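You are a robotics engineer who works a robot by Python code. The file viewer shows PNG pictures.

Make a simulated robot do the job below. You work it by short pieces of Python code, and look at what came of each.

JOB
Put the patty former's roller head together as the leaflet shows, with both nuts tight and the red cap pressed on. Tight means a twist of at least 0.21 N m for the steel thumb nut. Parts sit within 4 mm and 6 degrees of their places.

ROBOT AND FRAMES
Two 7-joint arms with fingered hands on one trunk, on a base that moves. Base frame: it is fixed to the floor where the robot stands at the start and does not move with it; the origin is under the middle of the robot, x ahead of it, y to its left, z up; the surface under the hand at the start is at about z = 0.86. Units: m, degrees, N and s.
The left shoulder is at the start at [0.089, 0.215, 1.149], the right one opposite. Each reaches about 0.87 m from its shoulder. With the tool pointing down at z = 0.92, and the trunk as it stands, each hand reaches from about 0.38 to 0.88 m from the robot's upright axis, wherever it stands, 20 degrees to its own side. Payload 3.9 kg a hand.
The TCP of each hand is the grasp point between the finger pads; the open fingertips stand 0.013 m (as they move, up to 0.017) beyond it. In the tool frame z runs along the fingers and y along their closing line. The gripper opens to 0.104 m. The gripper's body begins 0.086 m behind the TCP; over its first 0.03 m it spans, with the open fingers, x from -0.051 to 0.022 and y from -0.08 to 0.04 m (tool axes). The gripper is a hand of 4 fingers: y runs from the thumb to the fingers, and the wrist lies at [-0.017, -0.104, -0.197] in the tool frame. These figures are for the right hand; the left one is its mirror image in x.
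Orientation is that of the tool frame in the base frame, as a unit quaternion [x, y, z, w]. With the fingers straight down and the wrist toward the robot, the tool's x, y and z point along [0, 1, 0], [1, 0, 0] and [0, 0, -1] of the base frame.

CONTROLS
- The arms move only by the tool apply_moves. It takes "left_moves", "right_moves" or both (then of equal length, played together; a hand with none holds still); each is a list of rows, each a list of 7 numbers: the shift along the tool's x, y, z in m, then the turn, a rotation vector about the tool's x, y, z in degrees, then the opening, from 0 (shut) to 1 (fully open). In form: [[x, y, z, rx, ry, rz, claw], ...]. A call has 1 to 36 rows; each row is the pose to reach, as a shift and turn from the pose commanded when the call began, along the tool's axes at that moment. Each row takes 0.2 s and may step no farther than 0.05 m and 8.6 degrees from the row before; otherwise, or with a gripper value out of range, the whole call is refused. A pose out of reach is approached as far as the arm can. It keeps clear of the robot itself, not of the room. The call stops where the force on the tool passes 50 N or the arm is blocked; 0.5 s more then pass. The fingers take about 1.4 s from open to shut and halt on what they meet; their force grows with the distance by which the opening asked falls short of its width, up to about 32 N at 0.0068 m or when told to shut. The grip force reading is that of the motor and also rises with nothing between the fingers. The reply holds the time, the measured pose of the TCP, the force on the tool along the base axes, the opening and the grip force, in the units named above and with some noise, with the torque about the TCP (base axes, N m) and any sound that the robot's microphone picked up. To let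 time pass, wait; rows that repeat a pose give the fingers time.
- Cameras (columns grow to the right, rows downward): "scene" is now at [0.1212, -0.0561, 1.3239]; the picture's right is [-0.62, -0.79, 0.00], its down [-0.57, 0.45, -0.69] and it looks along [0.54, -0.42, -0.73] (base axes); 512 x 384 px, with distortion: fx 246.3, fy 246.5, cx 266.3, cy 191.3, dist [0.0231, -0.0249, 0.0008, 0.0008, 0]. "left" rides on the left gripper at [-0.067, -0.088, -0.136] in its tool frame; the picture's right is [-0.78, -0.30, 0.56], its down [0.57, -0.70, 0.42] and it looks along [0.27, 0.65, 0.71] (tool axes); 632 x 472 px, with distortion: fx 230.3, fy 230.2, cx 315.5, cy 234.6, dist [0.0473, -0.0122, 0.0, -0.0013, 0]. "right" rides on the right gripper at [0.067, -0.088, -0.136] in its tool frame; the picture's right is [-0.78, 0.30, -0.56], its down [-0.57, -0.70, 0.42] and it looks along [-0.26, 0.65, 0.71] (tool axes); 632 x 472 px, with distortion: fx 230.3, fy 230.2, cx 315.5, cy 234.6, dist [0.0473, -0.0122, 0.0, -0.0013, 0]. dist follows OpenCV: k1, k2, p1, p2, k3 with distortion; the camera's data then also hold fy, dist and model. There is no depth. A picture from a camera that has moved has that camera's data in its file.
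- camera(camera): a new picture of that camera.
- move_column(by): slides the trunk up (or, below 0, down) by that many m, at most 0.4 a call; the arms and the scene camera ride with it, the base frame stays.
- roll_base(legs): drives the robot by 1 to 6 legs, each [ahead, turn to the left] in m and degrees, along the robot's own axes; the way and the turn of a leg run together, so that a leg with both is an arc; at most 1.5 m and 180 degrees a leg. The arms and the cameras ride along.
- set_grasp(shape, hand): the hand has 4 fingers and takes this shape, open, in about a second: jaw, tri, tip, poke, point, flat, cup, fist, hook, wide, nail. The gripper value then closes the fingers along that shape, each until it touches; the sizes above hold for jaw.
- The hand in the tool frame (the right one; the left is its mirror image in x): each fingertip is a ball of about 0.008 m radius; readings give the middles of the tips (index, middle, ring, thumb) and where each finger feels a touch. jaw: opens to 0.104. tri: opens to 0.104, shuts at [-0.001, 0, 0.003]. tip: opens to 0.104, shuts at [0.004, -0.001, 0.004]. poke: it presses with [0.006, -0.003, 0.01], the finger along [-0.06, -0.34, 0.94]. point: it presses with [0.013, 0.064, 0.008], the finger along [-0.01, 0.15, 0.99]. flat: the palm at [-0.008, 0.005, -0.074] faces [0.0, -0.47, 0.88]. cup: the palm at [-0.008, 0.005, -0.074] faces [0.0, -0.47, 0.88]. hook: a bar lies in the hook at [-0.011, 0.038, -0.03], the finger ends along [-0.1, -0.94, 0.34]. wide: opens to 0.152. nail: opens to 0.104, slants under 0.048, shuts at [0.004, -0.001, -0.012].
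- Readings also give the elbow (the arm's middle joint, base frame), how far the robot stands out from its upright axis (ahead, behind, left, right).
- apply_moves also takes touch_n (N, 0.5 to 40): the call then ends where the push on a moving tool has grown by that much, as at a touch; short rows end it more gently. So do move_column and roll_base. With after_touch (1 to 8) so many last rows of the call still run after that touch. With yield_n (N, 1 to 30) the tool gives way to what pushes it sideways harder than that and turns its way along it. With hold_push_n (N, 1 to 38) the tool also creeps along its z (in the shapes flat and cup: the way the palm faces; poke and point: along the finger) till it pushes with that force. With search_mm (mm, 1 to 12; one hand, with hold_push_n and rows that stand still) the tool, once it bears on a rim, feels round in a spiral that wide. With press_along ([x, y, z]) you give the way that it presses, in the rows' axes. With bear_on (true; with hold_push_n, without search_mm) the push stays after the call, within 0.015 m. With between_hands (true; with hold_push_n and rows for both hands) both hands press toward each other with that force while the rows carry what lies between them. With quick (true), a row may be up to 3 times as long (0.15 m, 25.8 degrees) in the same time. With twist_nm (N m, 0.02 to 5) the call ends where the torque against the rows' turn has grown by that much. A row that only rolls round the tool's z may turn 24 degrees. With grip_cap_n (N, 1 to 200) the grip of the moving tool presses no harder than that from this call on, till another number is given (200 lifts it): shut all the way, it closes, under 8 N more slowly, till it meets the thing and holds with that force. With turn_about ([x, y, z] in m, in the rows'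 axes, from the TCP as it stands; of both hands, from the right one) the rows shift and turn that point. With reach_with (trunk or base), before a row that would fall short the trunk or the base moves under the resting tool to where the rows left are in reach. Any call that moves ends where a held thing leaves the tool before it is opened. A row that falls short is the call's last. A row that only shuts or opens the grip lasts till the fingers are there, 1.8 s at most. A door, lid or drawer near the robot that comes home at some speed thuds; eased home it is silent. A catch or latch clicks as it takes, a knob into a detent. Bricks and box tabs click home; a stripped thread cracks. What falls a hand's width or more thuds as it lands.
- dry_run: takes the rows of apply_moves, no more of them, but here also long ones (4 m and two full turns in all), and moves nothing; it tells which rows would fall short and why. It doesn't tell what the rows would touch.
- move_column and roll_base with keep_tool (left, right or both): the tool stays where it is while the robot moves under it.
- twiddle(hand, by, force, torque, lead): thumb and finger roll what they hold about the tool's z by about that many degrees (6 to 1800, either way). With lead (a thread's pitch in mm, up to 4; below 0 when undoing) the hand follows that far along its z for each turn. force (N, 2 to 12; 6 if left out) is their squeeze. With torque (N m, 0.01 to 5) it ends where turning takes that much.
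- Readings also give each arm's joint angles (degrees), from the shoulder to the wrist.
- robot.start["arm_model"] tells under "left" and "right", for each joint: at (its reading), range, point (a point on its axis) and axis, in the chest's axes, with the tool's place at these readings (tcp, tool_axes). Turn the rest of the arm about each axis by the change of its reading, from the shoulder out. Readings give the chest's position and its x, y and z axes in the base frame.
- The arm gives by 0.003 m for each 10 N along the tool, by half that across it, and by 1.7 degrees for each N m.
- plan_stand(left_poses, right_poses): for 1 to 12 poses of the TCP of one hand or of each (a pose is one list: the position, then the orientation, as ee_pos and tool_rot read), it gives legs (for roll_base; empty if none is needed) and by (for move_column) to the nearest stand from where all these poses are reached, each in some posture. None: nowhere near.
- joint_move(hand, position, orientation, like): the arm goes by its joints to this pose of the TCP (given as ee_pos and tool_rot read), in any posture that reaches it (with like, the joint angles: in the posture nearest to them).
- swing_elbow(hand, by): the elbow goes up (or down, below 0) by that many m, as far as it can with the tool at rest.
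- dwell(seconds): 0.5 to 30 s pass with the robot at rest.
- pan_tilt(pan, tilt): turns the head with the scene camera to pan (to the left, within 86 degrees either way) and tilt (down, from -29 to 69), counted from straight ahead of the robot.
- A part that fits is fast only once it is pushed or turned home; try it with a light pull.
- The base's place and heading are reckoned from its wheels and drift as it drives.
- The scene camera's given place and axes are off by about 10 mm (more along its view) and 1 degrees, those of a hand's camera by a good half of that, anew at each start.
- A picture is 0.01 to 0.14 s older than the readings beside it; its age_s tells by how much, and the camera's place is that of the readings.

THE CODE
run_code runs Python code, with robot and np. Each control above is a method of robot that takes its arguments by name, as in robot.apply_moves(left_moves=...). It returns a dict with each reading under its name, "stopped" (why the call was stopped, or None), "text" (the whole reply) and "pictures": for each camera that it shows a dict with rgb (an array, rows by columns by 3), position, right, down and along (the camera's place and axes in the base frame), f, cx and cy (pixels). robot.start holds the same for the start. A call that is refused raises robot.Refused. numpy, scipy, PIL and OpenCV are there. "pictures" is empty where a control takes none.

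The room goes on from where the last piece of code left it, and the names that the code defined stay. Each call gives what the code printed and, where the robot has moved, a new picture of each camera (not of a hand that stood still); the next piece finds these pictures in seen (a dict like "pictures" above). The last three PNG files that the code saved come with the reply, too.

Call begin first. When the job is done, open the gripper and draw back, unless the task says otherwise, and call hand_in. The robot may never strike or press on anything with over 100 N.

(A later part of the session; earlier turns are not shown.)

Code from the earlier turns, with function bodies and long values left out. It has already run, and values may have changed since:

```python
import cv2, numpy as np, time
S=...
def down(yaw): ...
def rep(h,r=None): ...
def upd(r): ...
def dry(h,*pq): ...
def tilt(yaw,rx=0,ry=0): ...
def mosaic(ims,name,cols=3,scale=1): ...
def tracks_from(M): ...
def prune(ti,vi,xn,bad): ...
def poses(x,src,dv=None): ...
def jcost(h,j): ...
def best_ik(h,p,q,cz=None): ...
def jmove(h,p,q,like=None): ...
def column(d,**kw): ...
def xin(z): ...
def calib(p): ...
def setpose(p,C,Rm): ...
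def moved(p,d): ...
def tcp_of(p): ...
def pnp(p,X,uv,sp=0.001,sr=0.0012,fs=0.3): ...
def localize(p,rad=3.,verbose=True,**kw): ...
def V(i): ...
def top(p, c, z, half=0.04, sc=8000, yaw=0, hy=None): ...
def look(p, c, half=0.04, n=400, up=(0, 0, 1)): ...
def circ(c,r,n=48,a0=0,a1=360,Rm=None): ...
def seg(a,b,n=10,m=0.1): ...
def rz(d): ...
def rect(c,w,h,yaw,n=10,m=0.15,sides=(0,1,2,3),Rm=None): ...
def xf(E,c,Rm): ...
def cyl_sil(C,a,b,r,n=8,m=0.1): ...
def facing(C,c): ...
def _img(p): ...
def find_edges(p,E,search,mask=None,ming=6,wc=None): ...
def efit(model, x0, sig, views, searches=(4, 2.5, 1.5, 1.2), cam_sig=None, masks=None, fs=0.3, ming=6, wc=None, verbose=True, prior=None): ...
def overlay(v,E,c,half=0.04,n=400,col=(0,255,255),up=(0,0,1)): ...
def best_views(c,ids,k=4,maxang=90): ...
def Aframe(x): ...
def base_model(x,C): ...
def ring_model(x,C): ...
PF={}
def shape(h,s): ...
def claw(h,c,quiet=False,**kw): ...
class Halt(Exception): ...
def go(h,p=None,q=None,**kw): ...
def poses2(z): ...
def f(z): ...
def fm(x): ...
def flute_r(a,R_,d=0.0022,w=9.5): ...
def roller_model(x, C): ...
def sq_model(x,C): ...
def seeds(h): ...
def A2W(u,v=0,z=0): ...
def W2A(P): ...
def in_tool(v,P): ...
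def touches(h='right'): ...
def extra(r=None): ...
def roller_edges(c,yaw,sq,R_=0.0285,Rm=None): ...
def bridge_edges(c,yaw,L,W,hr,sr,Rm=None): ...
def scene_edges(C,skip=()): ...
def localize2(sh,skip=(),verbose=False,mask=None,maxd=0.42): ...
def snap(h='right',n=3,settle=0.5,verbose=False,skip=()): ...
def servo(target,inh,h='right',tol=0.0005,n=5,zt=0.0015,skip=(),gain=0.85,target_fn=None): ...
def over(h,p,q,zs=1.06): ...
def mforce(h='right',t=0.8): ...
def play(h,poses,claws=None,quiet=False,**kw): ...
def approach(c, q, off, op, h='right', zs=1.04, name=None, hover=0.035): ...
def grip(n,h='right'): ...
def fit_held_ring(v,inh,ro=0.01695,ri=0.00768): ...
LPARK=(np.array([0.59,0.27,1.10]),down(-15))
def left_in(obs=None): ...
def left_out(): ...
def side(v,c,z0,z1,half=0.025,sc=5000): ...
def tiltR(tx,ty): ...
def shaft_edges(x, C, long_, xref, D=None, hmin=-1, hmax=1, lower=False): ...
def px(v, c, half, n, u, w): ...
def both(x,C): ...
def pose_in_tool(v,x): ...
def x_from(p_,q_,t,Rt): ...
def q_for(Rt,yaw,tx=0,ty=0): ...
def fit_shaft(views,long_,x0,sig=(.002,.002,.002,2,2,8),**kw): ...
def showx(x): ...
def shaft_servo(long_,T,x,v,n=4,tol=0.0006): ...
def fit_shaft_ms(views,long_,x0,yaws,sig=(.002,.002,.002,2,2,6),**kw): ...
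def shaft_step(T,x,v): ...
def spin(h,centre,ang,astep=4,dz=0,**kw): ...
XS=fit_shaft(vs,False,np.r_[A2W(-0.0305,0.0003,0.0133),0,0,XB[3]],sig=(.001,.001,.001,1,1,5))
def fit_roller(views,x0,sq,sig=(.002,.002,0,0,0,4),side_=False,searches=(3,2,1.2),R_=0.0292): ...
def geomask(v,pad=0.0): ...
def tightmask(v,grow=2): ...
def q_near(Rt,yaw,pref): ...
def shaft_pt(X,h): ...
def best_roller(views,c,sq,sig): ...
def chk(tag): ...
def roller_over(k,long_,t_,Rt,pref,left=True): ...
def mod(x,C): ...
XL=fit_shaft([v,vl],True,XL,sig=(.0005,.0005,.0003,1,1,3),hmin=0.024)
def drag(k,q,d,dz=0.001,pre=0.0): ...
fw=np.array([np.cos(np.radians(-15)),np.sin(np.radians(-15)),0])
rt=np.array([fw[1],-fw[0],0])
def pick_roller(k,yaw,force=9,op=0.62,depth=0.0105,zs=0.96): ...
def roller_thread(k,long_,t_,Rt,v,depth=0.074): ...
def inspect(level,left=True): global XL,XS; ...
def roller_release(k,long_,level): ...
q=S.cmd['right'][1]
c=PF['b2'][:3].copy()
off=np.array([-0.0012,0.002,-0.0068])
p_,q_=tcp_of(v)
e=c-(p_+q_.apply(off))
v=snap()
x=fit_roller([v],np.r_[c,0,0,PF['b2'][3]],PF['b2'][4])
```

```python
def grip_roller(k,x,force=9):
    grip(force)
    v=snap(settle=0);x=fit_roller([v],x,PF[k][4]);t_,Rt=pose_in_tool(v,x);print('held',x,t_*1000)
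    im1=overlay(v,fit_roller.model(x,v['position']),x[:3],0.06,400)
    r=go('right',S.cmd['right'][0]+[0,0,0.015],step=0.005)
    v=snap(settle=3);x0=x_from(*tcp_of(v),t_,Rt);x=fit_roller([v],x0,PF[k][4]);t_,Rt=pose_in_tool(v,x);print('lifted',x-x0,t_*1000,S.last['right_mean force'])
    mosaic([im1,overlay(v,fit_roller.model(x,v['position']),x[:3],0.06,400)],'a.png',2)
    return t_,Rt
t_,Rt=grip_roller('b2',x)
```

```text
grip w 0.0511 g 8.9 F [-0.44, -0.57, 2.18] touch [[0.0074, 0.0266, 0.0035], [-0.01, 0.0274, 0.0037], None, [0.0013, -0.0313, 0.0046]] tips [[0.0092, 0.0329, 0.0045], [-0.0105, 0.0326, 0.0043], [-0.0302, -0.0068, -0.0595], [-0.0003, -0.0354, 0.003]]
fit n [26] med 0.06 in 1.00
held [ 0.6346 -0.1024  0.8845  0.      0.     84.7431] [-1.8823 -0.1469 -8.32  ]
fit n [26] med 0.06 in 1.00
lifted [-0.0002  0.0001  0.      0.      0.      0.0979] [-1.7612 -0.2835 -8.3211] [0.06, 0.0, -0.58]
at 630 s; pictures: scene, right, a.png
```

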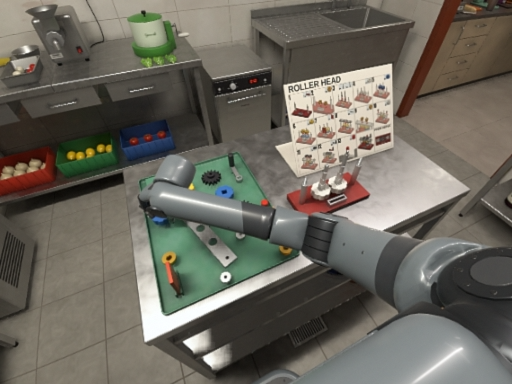

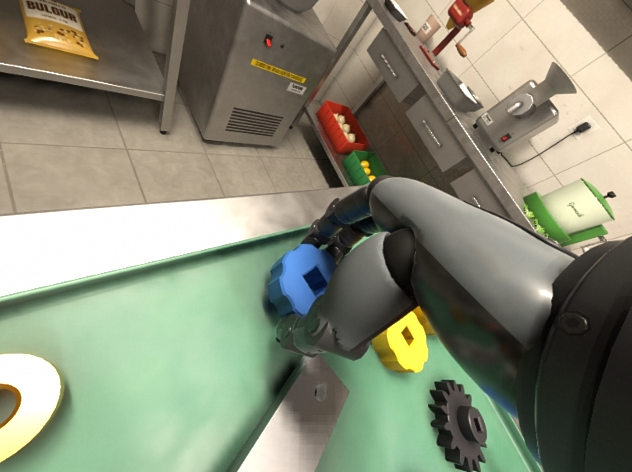

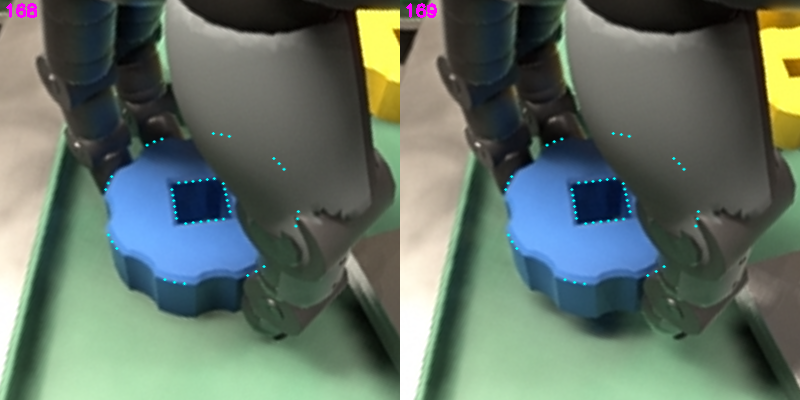

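```python
go('left',*LPARK)
x,v,vl,e=roller_over('b2',True,t_,Rt,12)
r=roller_thread('b2',True,t_,Rt,v,0.075)
```

```text
tool yaw 13.934003561456494
  servo err [ 1.45  0.21 -0.02]
  servo err [-0.13  0.38  0.28]
fit n [28, 53] med 0.21 in 0.89
held   uvz [ 30.69  -0.17 189.02] lean(u,v) -0.08 -0.13 yaw 1.4
fitted uvz [ 31.22   0.23 188.8 ] lean(u,v) -1.18 0.12 yaw 1.0
shaft  uvz [29.82 -0.82 13.3 ] lean(u,v) 0.17 0.14 yaw 1.0
right t=654.5 pos [ 0.3794 -0.572   0.9758] yaw 14.4 z [ 0.008 -0.003 -1.   ] F [-0.2, 1.5, -0.6] T [0.01, 0.01, 0.0] w 0.0507 g 9.1 stop: None
uvz [ 29.73   0.61 102.48] lean(u,v) 0.11 -0.03 yaw 1.5 [-0.22, 0.26, -0.59]
right t=656.3 pos [ 0.3782 -0.5708  0.967 ] yaw 14.4 z [ 0.008 -0.003 -1.   ] F [-0.5, 0.6, -0.1] T [-0.02, -0.03, 0.04] w 0.0507 g 9.1 stop: None
uvz [29.24 -0.83 95.5 ] lean(u,v) 0.12 -0.06 yaw 1.5 [-0.05, -0.11, -0.43]
at 657 s; pictures: scene, right, left, a.png, b.png
```

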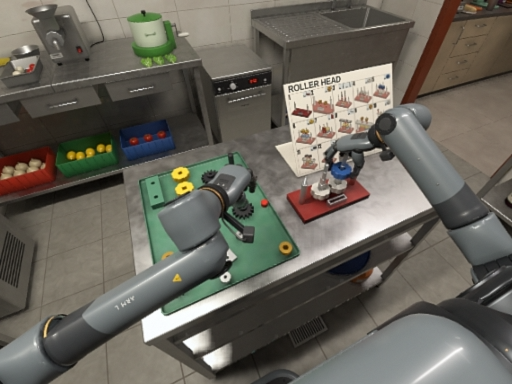

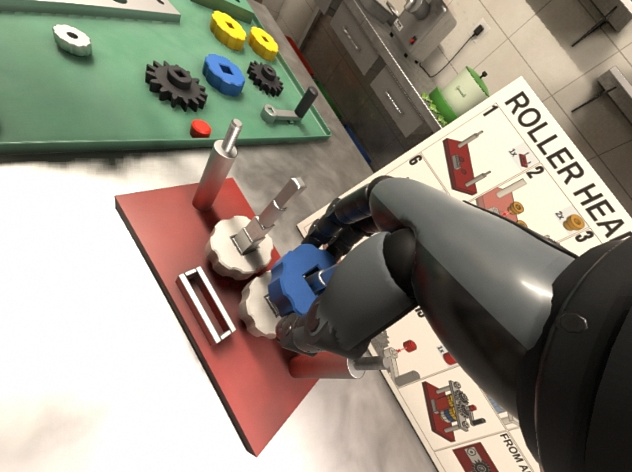

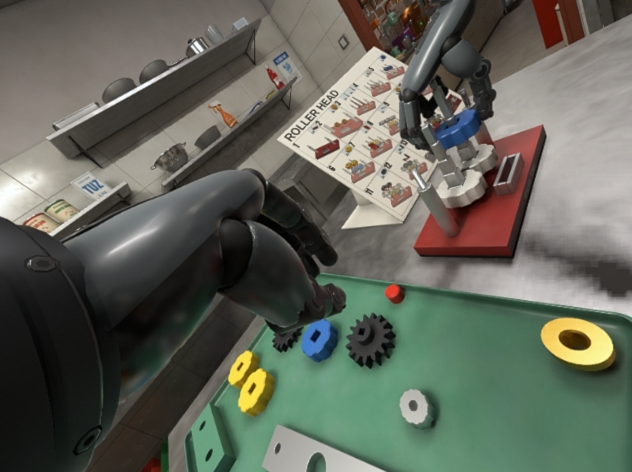

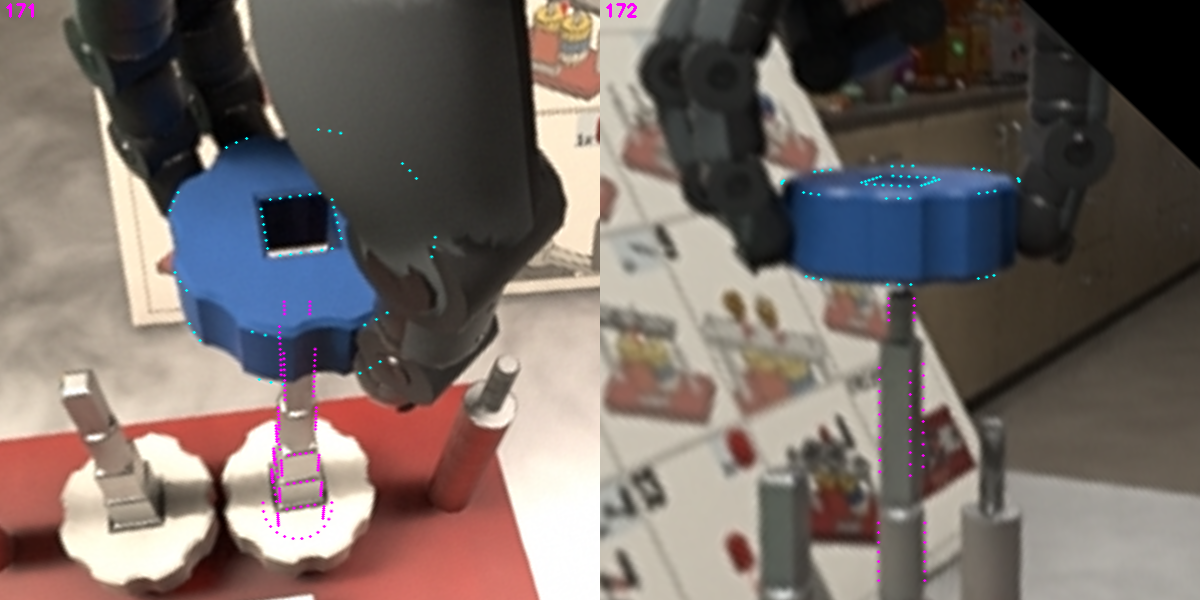

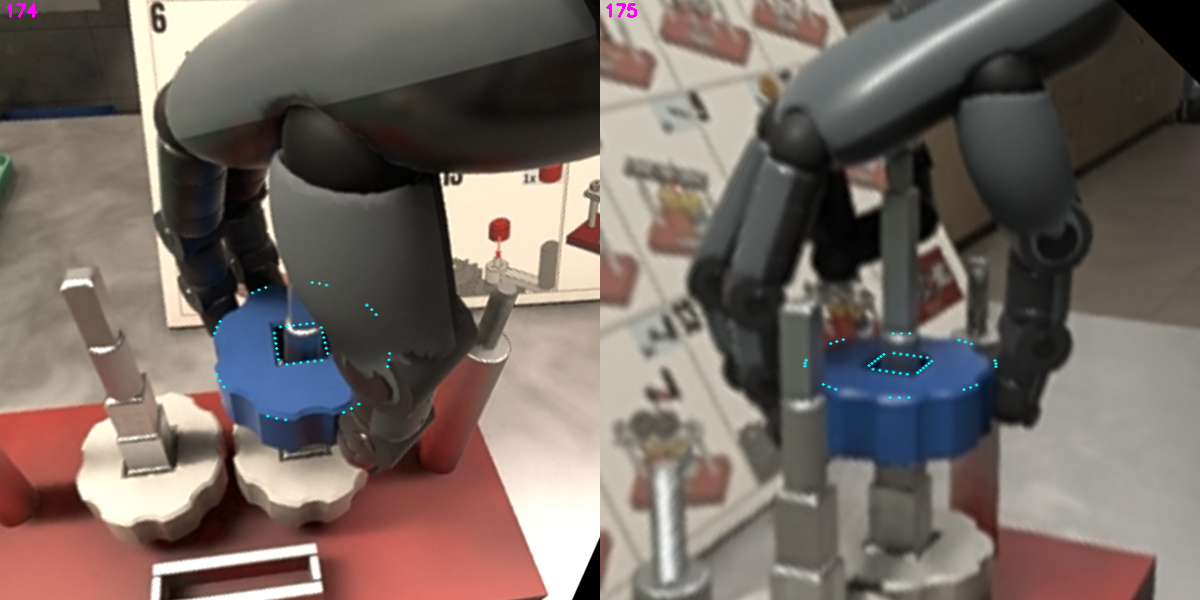

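```python
x=roller_release('b2',True,1)
```

```text
[]
fit n [78, 78, 78] med 0.15 in 0.83
fit n [70, 74, 68] med 0.15 in 0.91
L uvz [30.   -0.58 13.3 ] lean(u,v) 0.02 0.09 yaw 2.1
S uvz [-30.7  -0.2  13.3] lean(u,v) -0.01 0.06 yaw 0.9
fit n [31, 39, 46] med 0.17 in 0.83
b2 uvz [30.29 -0.71 56.06] lean(u,v) 0.00 -0.00 yaw -2.1
at 668 s; pictures: scene, right, c.png
```

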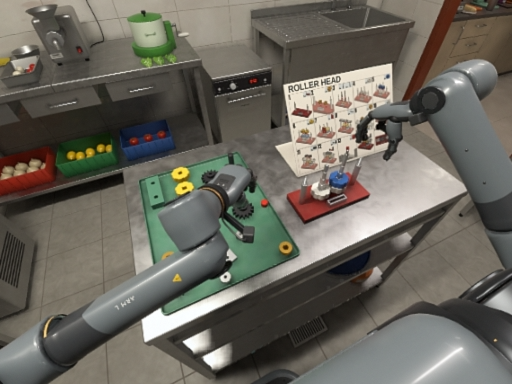

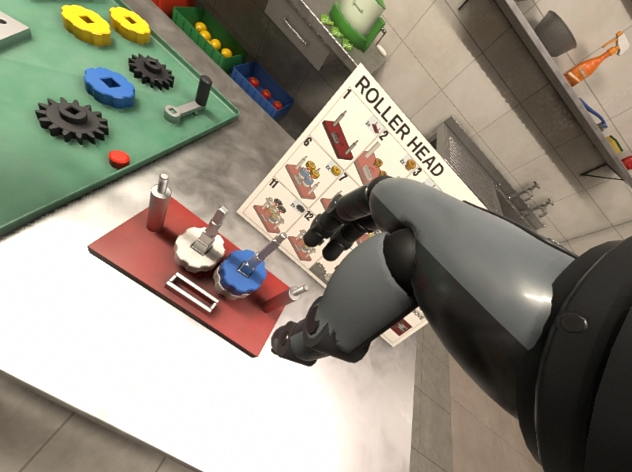

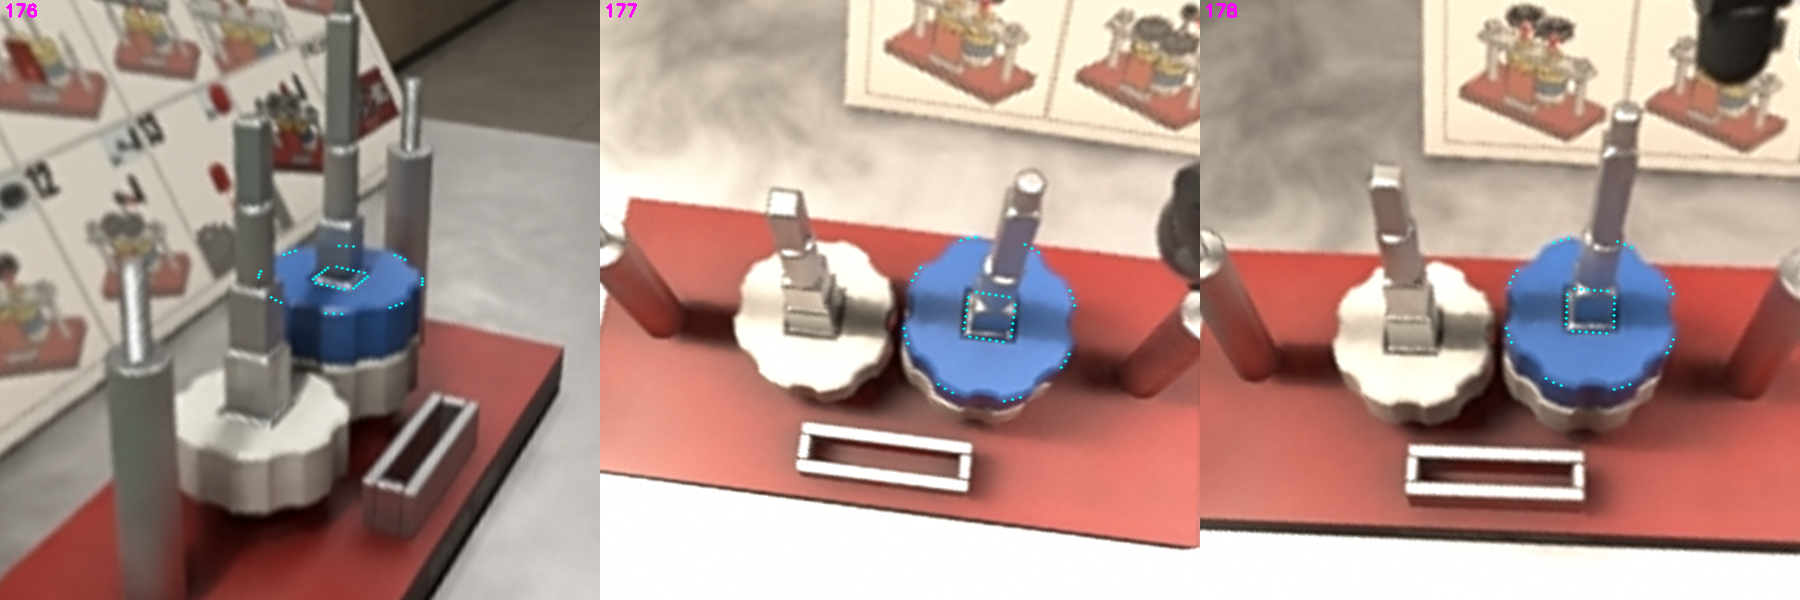

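```python
left_out()
go('right',[0.50,-0.33,1.08],down(-15))
def pick_roller(k,yaw,force=9,op=0.60,depth=0.0105,zs=0.98):
    c=PF[k][:3].copy();c[2]=0.8845
    v=approach(c,down(yaw),np.array([-0.0012,0.0005,0.0037-depth]),op,name=k,zs=zs)
    x=fit_roller([v],np.r_[c,0,0,PF[k][3]],PF[k][4]);print('before',x,in_tool(v,x[:3])*1000)
    return grip_roller(k,x,force)
t_,Rt=pick_roller('b1',PF['b1'][3]-90)
```

```text
servo err [ 0.92 -2.02  1.31]
  servo err [ 0.57  0.74 -0.79]
  servo err [-1.17 -0.37  0.71]
  servo err [-0.58  0.35 -0.41]
fit n [32] med 0.13 in 0.97
before [ 0.5983 -0.2926  0.8845  0.      0.     70.0516] [-1.0401 -0.7813 -6.3902]
grip w 0.0496 g 8.9 F [0.11, -0.17, 0.43] touch [[0.0082, 0.026, 0.0035], [-0.0094, 0.0261, 0.0038], None, [0.0002, -0.0294, 0.0025]] tips [[0.0101, 0.032, 0.0032], [-0.0116, 0.0323, 0.0039], [-0.03, -0.0061, -0.063], [0.0001, -0.0361, 0.0029]]
fit n [33] med 0.13 in 0.97
held [ 0.5986 -0.293   0.8845  0.      0.     69.5598] [-1.2041 -0.5096 -6.3745]
fit n [32] med 0.12 in 0.94
lifted [-0.     -0.0001  0.      0.      0.     -0.7466] [-1.2782 -0.5018 -6.3745] [-0.04, 0.11, -0.72]
at 690 s; pictures: scene, right, left, a.png
```

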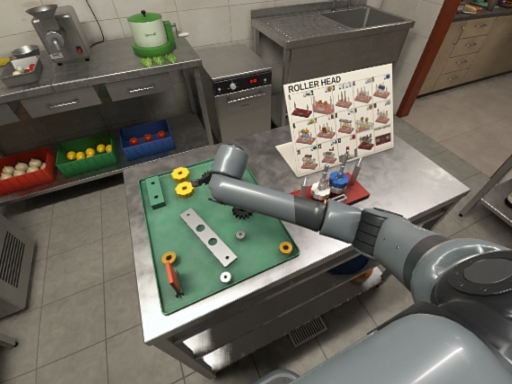

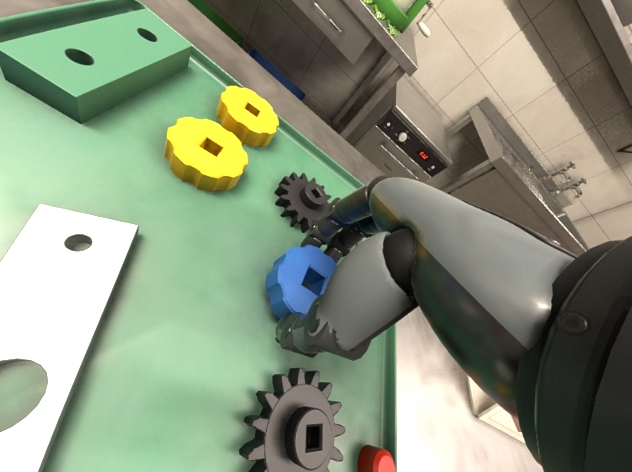

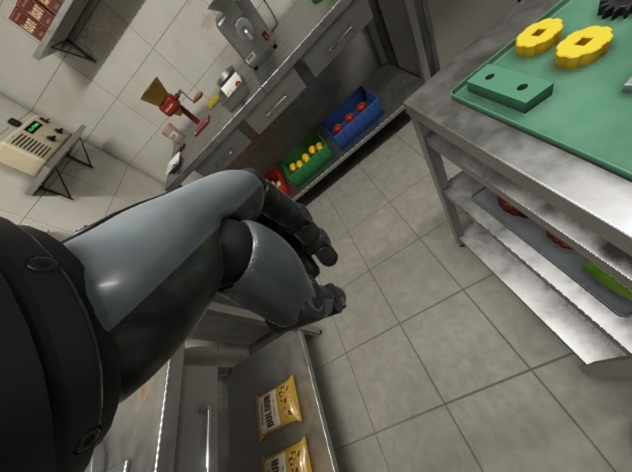

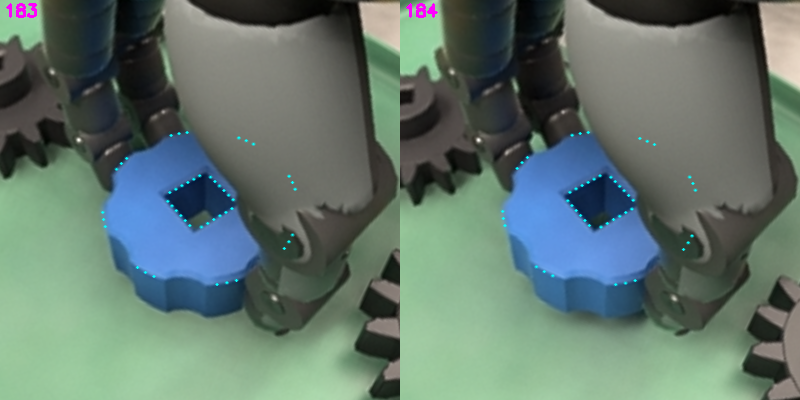

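```python
x,v,vl,e=roller_over('b1',False,t_,Rt,-15)
r=roller_thread('b1',False,t_,Rt,v,0.074)
```

```text
tool yaw -13.100506674348733
  servo err [-0.31  0.24  1.16]
fit n [37, 53] med 0.19 in 0.84
held   uvz [-30.58   0.32 158.64] lean(u,v) -0.15 -0.16 yaw 1.1
fitted uvz [-30.41   0.37 158.58] lean(u,v) -0.26 -0.25 yaw 1.2
shaft  uvz [-30.7  -0.2  13.3] lean(u,v) -0.01 0.06 yaw 0.9
right t=711.1 pos [ 0.3949 -0.5129  0.9475] yaw -13.1 z [-0.002 -0.004 -1.   ] F [0.6, 0.0, -0.6] T [0.01, 0.02, 0.01] w 0.0489 g 8.9 stop: None
uvz [-31.04  -0.28  72.38] lean(u,v) -0.15 -0.15 yaw 1.1 [0.31, -0.22, -1.0]
right t=712.9 pos [ 0.3949 -0.5136  0.9412] yaw -13.1 z [-0.    -0.003 -1.   ] F [-0.3, -0.2, -0.1] T [0.0, -0.05, 0.0] w 0.0496 g 8.9 stop: None
uvz [-31.07  -0.13  65.71] lean(u,v) -0.13 -0.18 yaw 1.1 [-0.18, 0.16, -0.49]
at 713 s; pictures: scene, right, left, a.png, b.png
```

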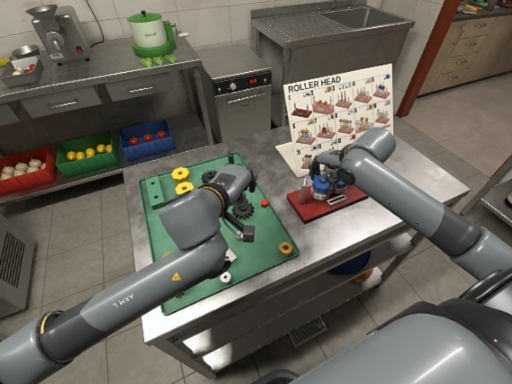

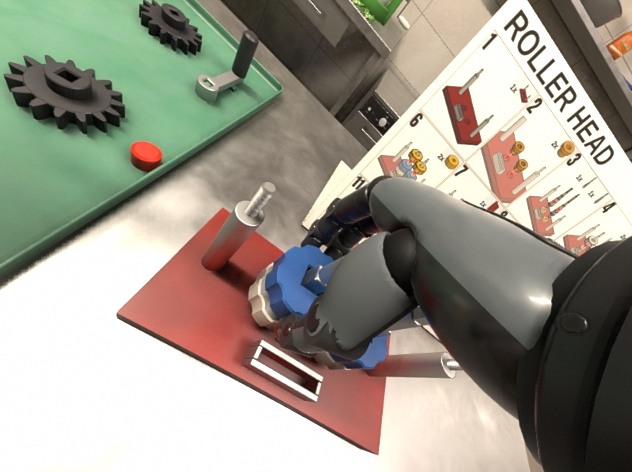

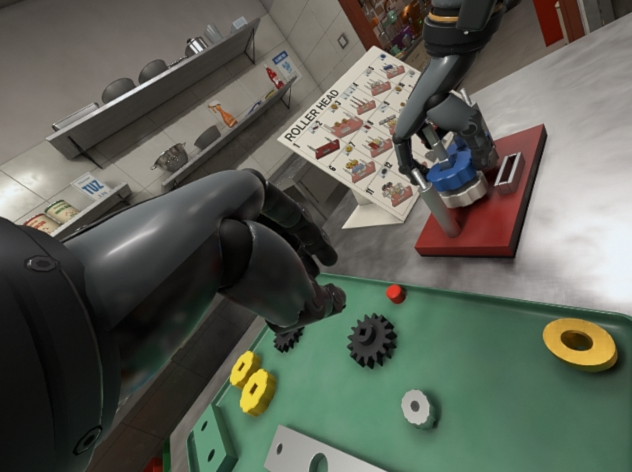

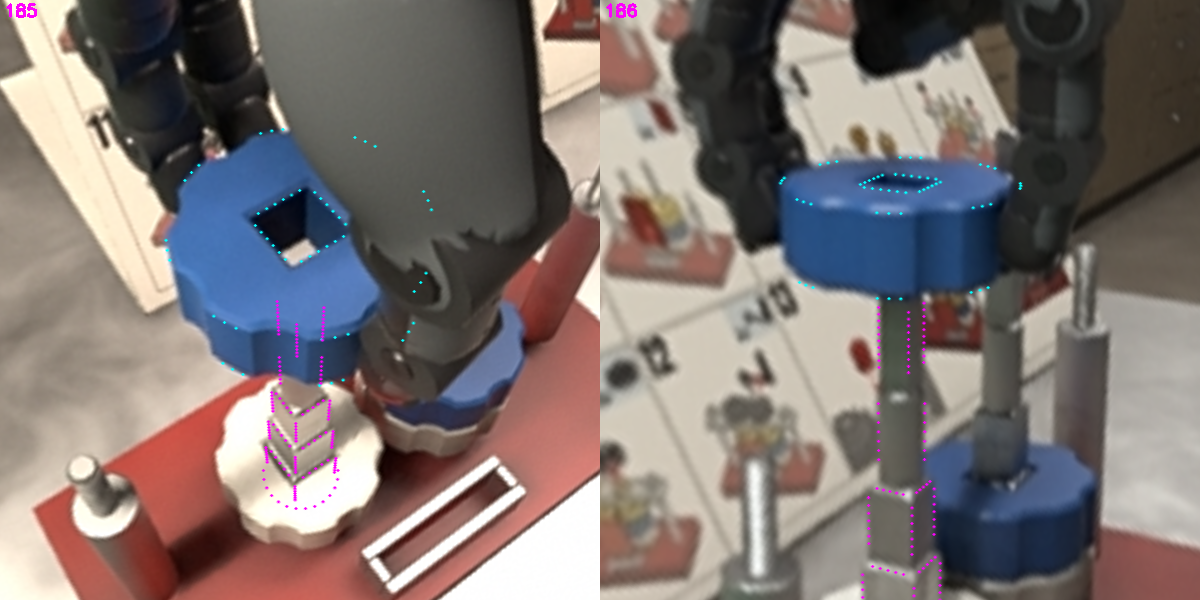

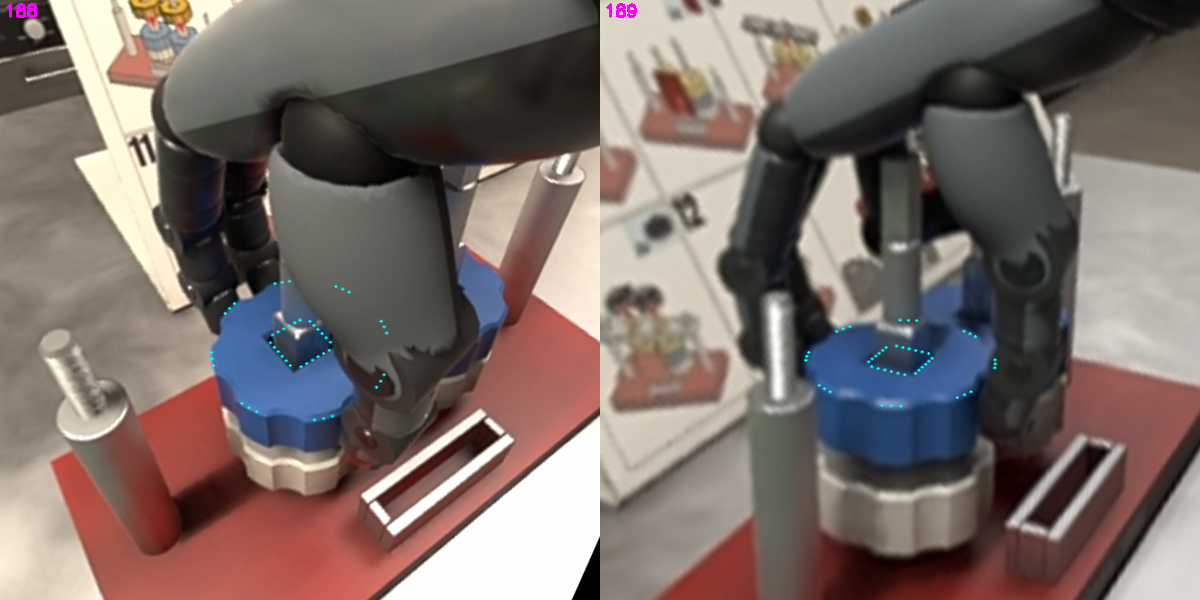

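```python
x=roller_release('b1',False,1)
assert 0.054<W2A(x[:3])[2]<0.058
left_out()
go('right',[0.56,-0.30,1.10],down(10));go('left',S.cmd['left'][0]+[0,0,0.05]);column(-0.07)
t_,Rt=pick_roller('y2',PF['y2'][3]-90+40,op=0.59)
```

```text
[]
fit n [76, 82, 77] med 0.14 in 0.83
fit n [74, 71, 74] med 0.13 in 0.90
L uvz [30.   -0.56 13.3 ] lean(u,v) 0.03 0.09 yaw 1.9
S uvz [-30.82  -0.53  13.3 ] lean(u,v) 0.01 0.04 yaw 1.9
fit n [39, 42, 47] med 0.24 in 0.71
b1 uvz [-31.08  -1.21  56.4 ] lean(u,v) 0.00 -0.00 yaw 2.1
chest [0.0007, -0.0005, 1.19] None
  servo err [-0.12 -0.9  -0.32]
  servo err [-0.12 -0.56 -1.19]
  servo err [0.17 0.24 0.59]
fit n [33] med 0.16 in 1.00
before [ 0.6955 -0.204   0.8845  0.      0.     78.6197] [-1.2717  0.8192 -7.3862]
grip w 0.0504 g 8.8 F [-0.23, -0.09, 0.68] touch [[0.0086, 0.0273, 0.0042], [-0.0094, 0.0266, 0.0044], None, [-0.0001, -0.0298, 0.0039]] tips [[0.01, 0.0334, 0.0041], [-0.011, 0.0322, 0.0045], [-0.0295, -0.007, -0.0596], [0.0002, -0.0351, 0.0033]]
fit n [33] med 0.21 in 0.94
held [ 0.6951 -0.2042  0.8845  0.      0.     79.052 ] [-1.2803  0.3908 -7.5417]
fit n [32] med 0.17 in 1.00
lifted [ 0.0001 -0.0003  0.      0.      0.      0.5792] [-1.5711  0.3075 -7.5425] [-0.03, -0.08, -0.59]
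at 750 s; pictures: scene, right, left, c.png, a.png
```

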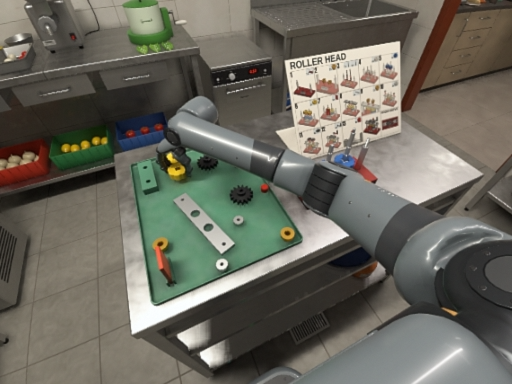

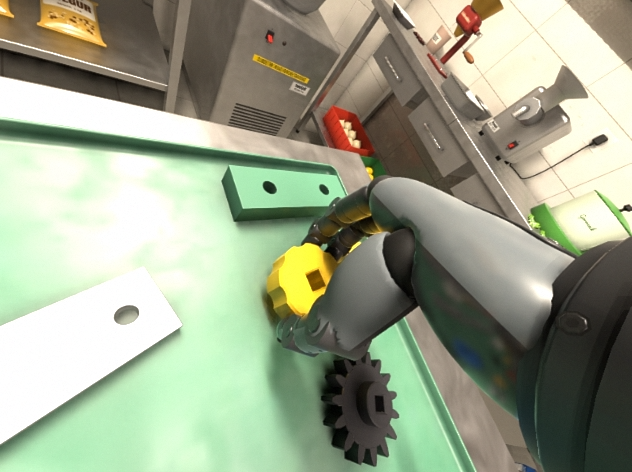

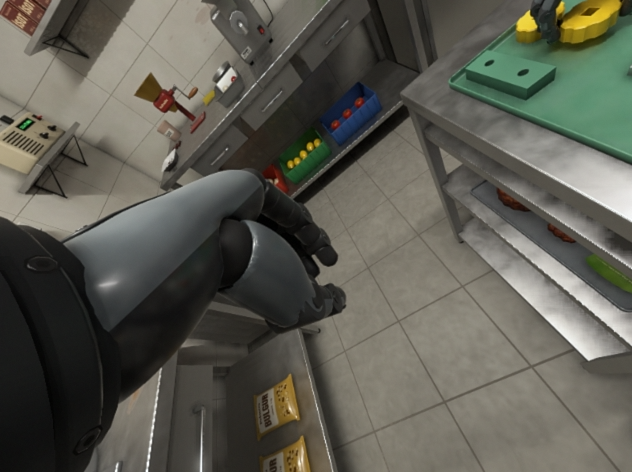

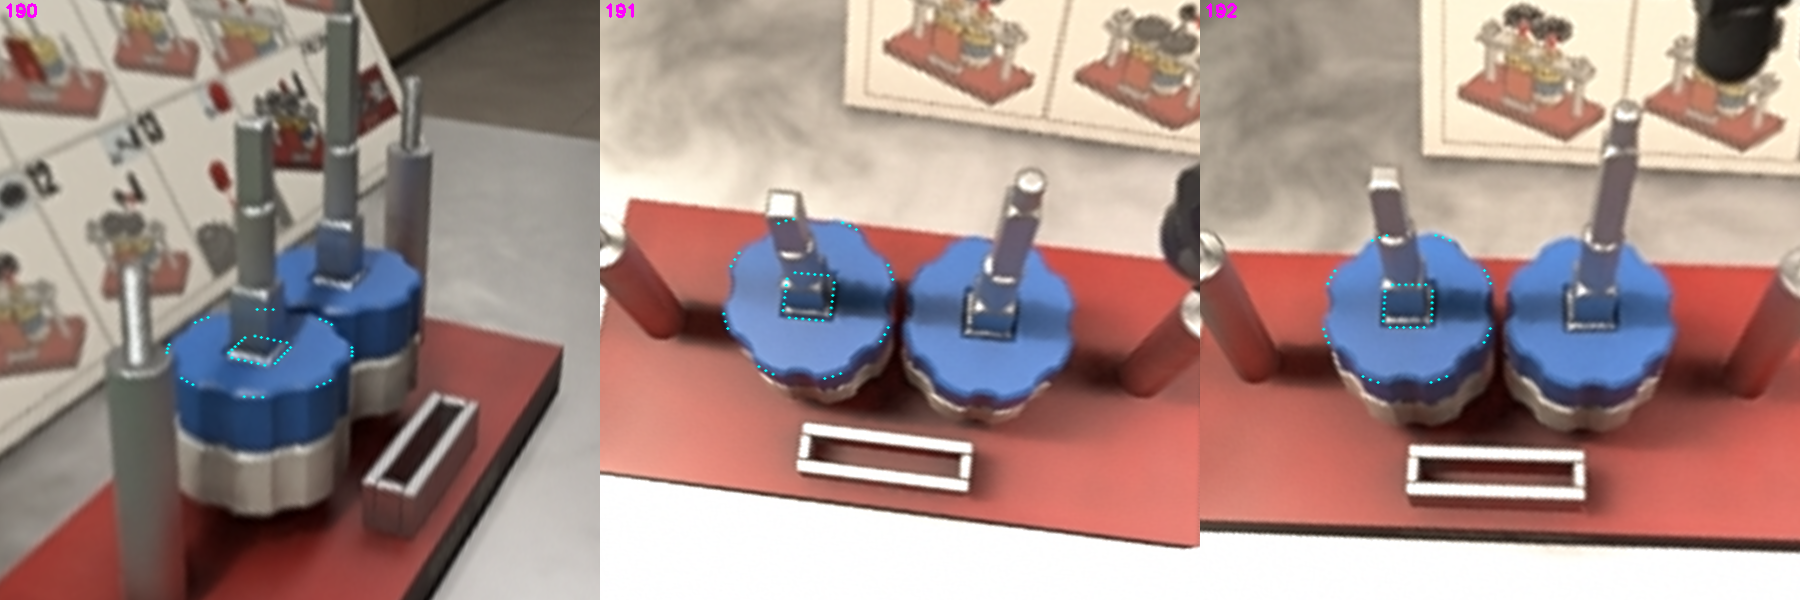

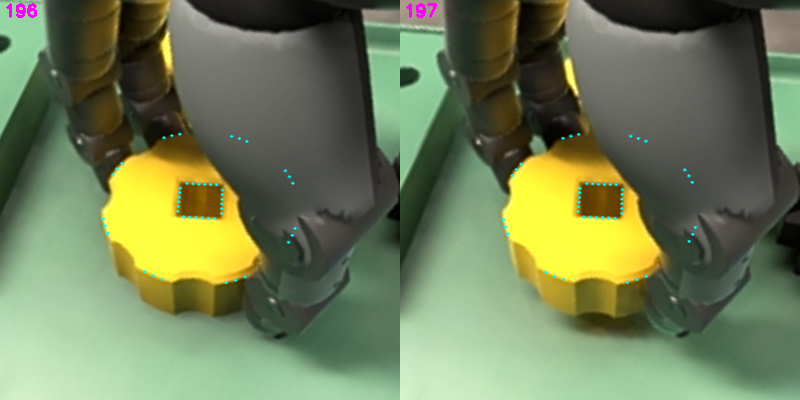

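```python
column(0.07,touch_n=20)
go('left',*LPARK)
x,v,vl,e=roller_over('y2',True,t_,Rt,25)
r=roller_thread('y2',True,t_,Rt,v,0.075)
```

```text
chest [-0.0005, 0.0002, 1.2585] None
tool yaw 26.101965824576595
  servo err [ 3.59 -1.6  -0.4 ]
  servo err [ 0.36 -0.54 -0.44]
fit n [36, 51] med 0.17 in 0.76
held   uvz [ 29.68  -0.77 189.74] lean(u,v) 0.13 -0.01 yaw 1.4
fitted uvz [ 29.81  -1.28 190.46] lean(u,v) -1.01 0.09 yaw 1.2
shaft  uvz [30.   -0.56 13.3 ] lean(u,v) 0.03 0.09 yaw 1.9
right t=778.2 pos [ 0.3784 -0.5719  0.9753] yaw 25.6 z [-0.     0.007 -1.   ] F [-0.2, 0.5, 0.3] T [0.03, 0.01, -0.01] w 0.05 g 9.0 stop: None
uvz [ 29.64  -0.59 102.63] lean(u,v) 0.14 -0.05 yaw 1.4 [-0.08, -0.32, -0.36]
right t=779.8 pos [ 0.378  -0.5718  0.9682] yaw 25.6 z [-0.     0.007 -1.   ] F [0.4, 0.1, -0.2] T [0.01, 0.04, 0.01] w 0.05 g 9.2 stop: None
uvz [30.21  0.18 94.71] lean(u,v) 0.14 -0.05 yaw 1.4 [0.32, 0.21, -0.39]
at 780 s; pictures: scene, right, left, a.png, b.png
```

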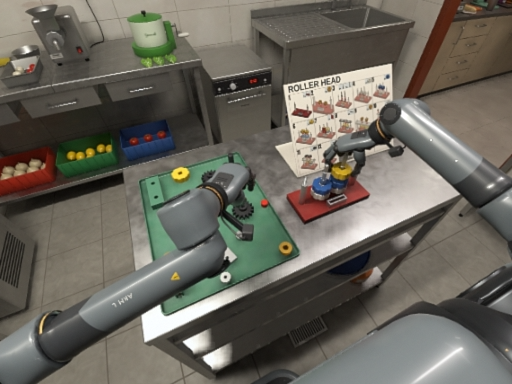

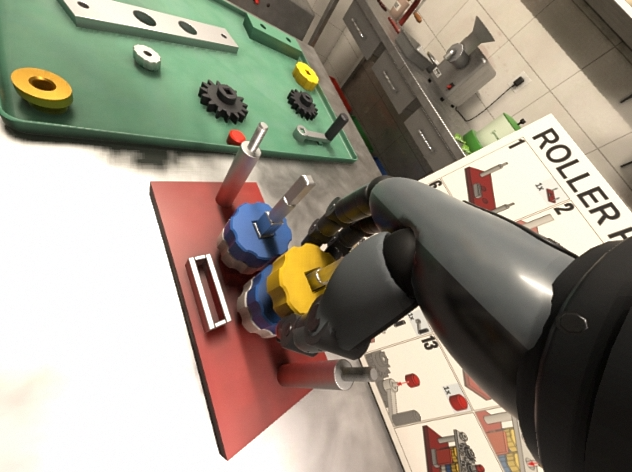

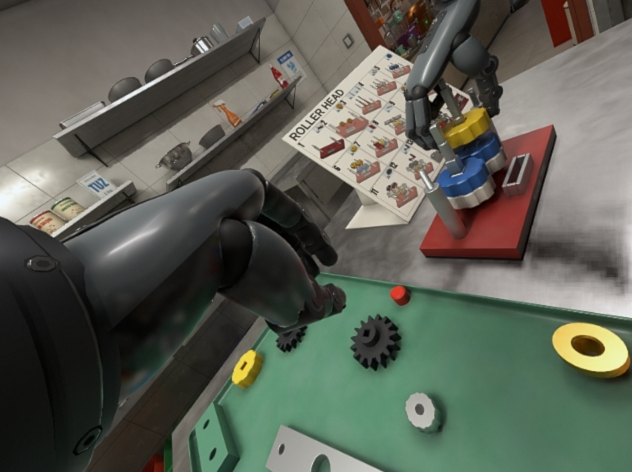

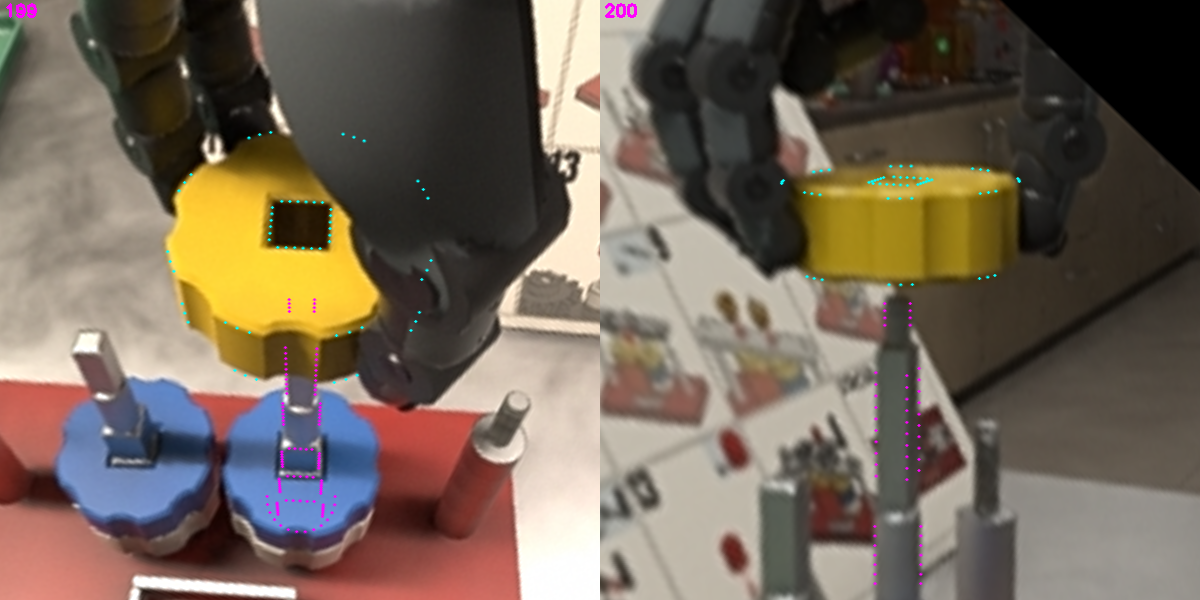

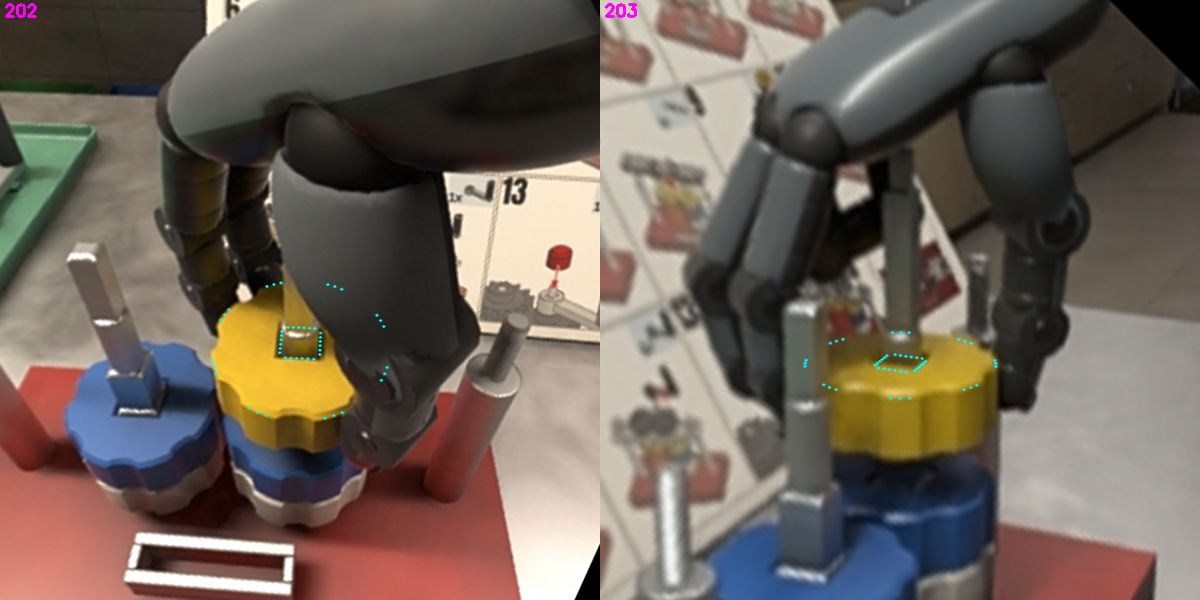

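```python
x=roller_release('y2',True,2)
assert 0.076<W2A(x[:3])[2]<0.081
left_out()
go('right',[0.58,-0.28,1.09],down(-10));go('left',S.cmd['left'][0]+[0,0,0.08]);column(-0.10)
shape('right','poke');upd(robot.dwell(seconds=1.5));print(S.last['right_fingertips'])
q=tilt(-9.6,-6,0)
print(dry('right',(PF['y1'][:3]+[0,-0.007,0.0],q))[:200])
```

```text
[]
fit n [47, 46, 47] med 0.18 in 0.87
fit n [42, 44, 37] med 0.12 in 0.97
L uvz [29.8  -0.61 13.3 ] lean(u,v) 0.14 -0.01 yaw 0.2
S uvz [-30.81  -0.21  13.3 ] lean(u,v) 0.00 -0.15 yaw 2.0
fit n [42, 48, 41] med 0.17 in 0.86
y2 uvz [30.33 -0.43 77.8 ] lean(u,v) 0.00 -0.00 yaw -1.8
chest [-0.0003, -0.0002, 1.1652] None
[[0.0057, -0.0081, -0.0009], [-0.0112, -0.0032, -0.0465], [-0.0297, -0.0076, -0.0542], [0.0173, -0.0017, -0.0355]]
every row is in reach
right fingertips at the last pose, as now bent (base frame): [[0.761, -0.227, 0.885], [0.759, -0.244, 0.93], [0.751, -0.262, 0.938], [0.766, -0.216, 0.919]]
at 807 s; pictures: scene, right, left, c.png
```

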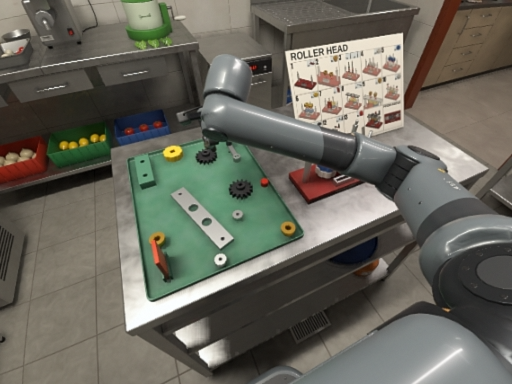

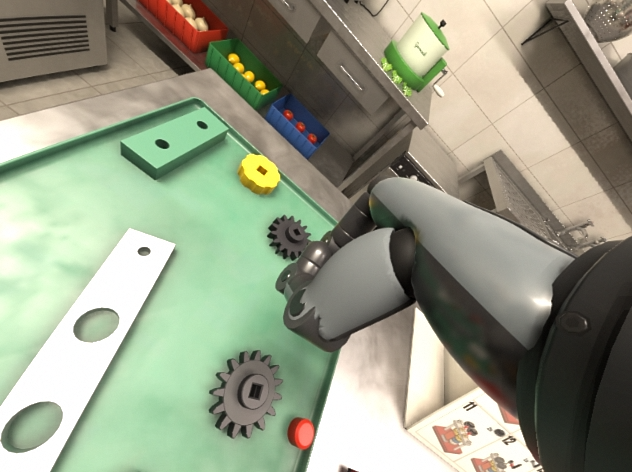

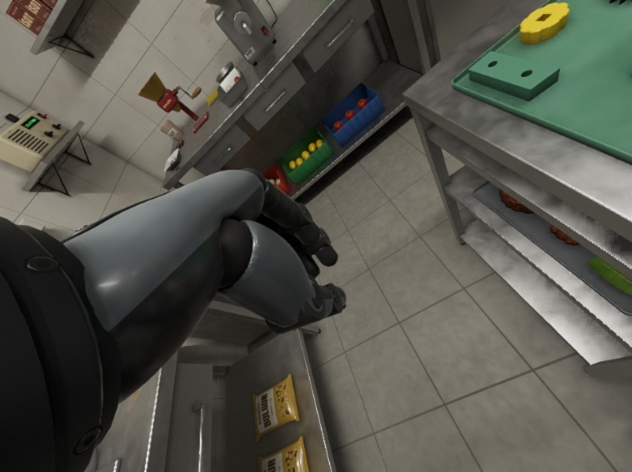

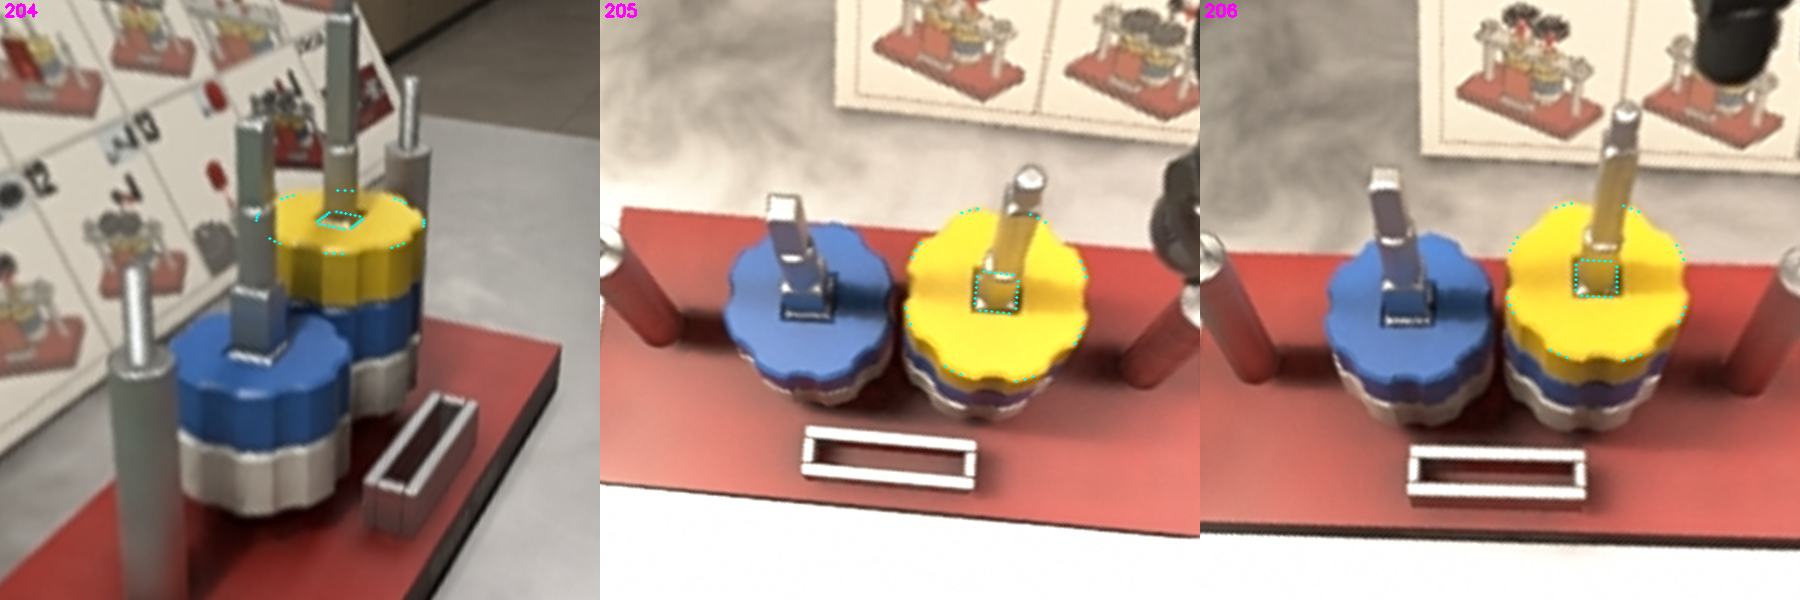

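```python
go('right',[0.68,-0.24,0.97],q)
x=drag('y1',q,-fw*0.055+rt*-0.005,dz=0.0035)
print(S.last['right_fingertips'])
```

```text
servo err [-0.14 -0.39 -0.4 ]
right t=814.2 pos [ 0.7762 -0.2324  0.8878] yaw -9.5 z [ 0.105 -0.019 -0.994] F [-0.4, 0.6, 1.0] T [-0.03, 0.01, 0.02] w 0.0 g 0.0 stop: None
right t=817.7 pos [ 0.7238 -0.2156  0.8867] yaw -9.5 z [ 0.106 -0.017 -0.994] F [0.9, 0.5, 1.6] T [0.03, -0.03, -0.03] w 0.0 g 0.0 stop: None
fit n [2] med 0.56 in 0.50
[ 0.7198 -0.2071  0.8846  0.      0.     80.3599]
[[0.0068, -0.0013, 0.0032], [-0.0112, -0.0032, -0.0465], [-0.0297, -0.0076, -0.0542], [0.0067, -0.0043, -0.0397]]
at 821 s; pictures: scene, right, a.png
```

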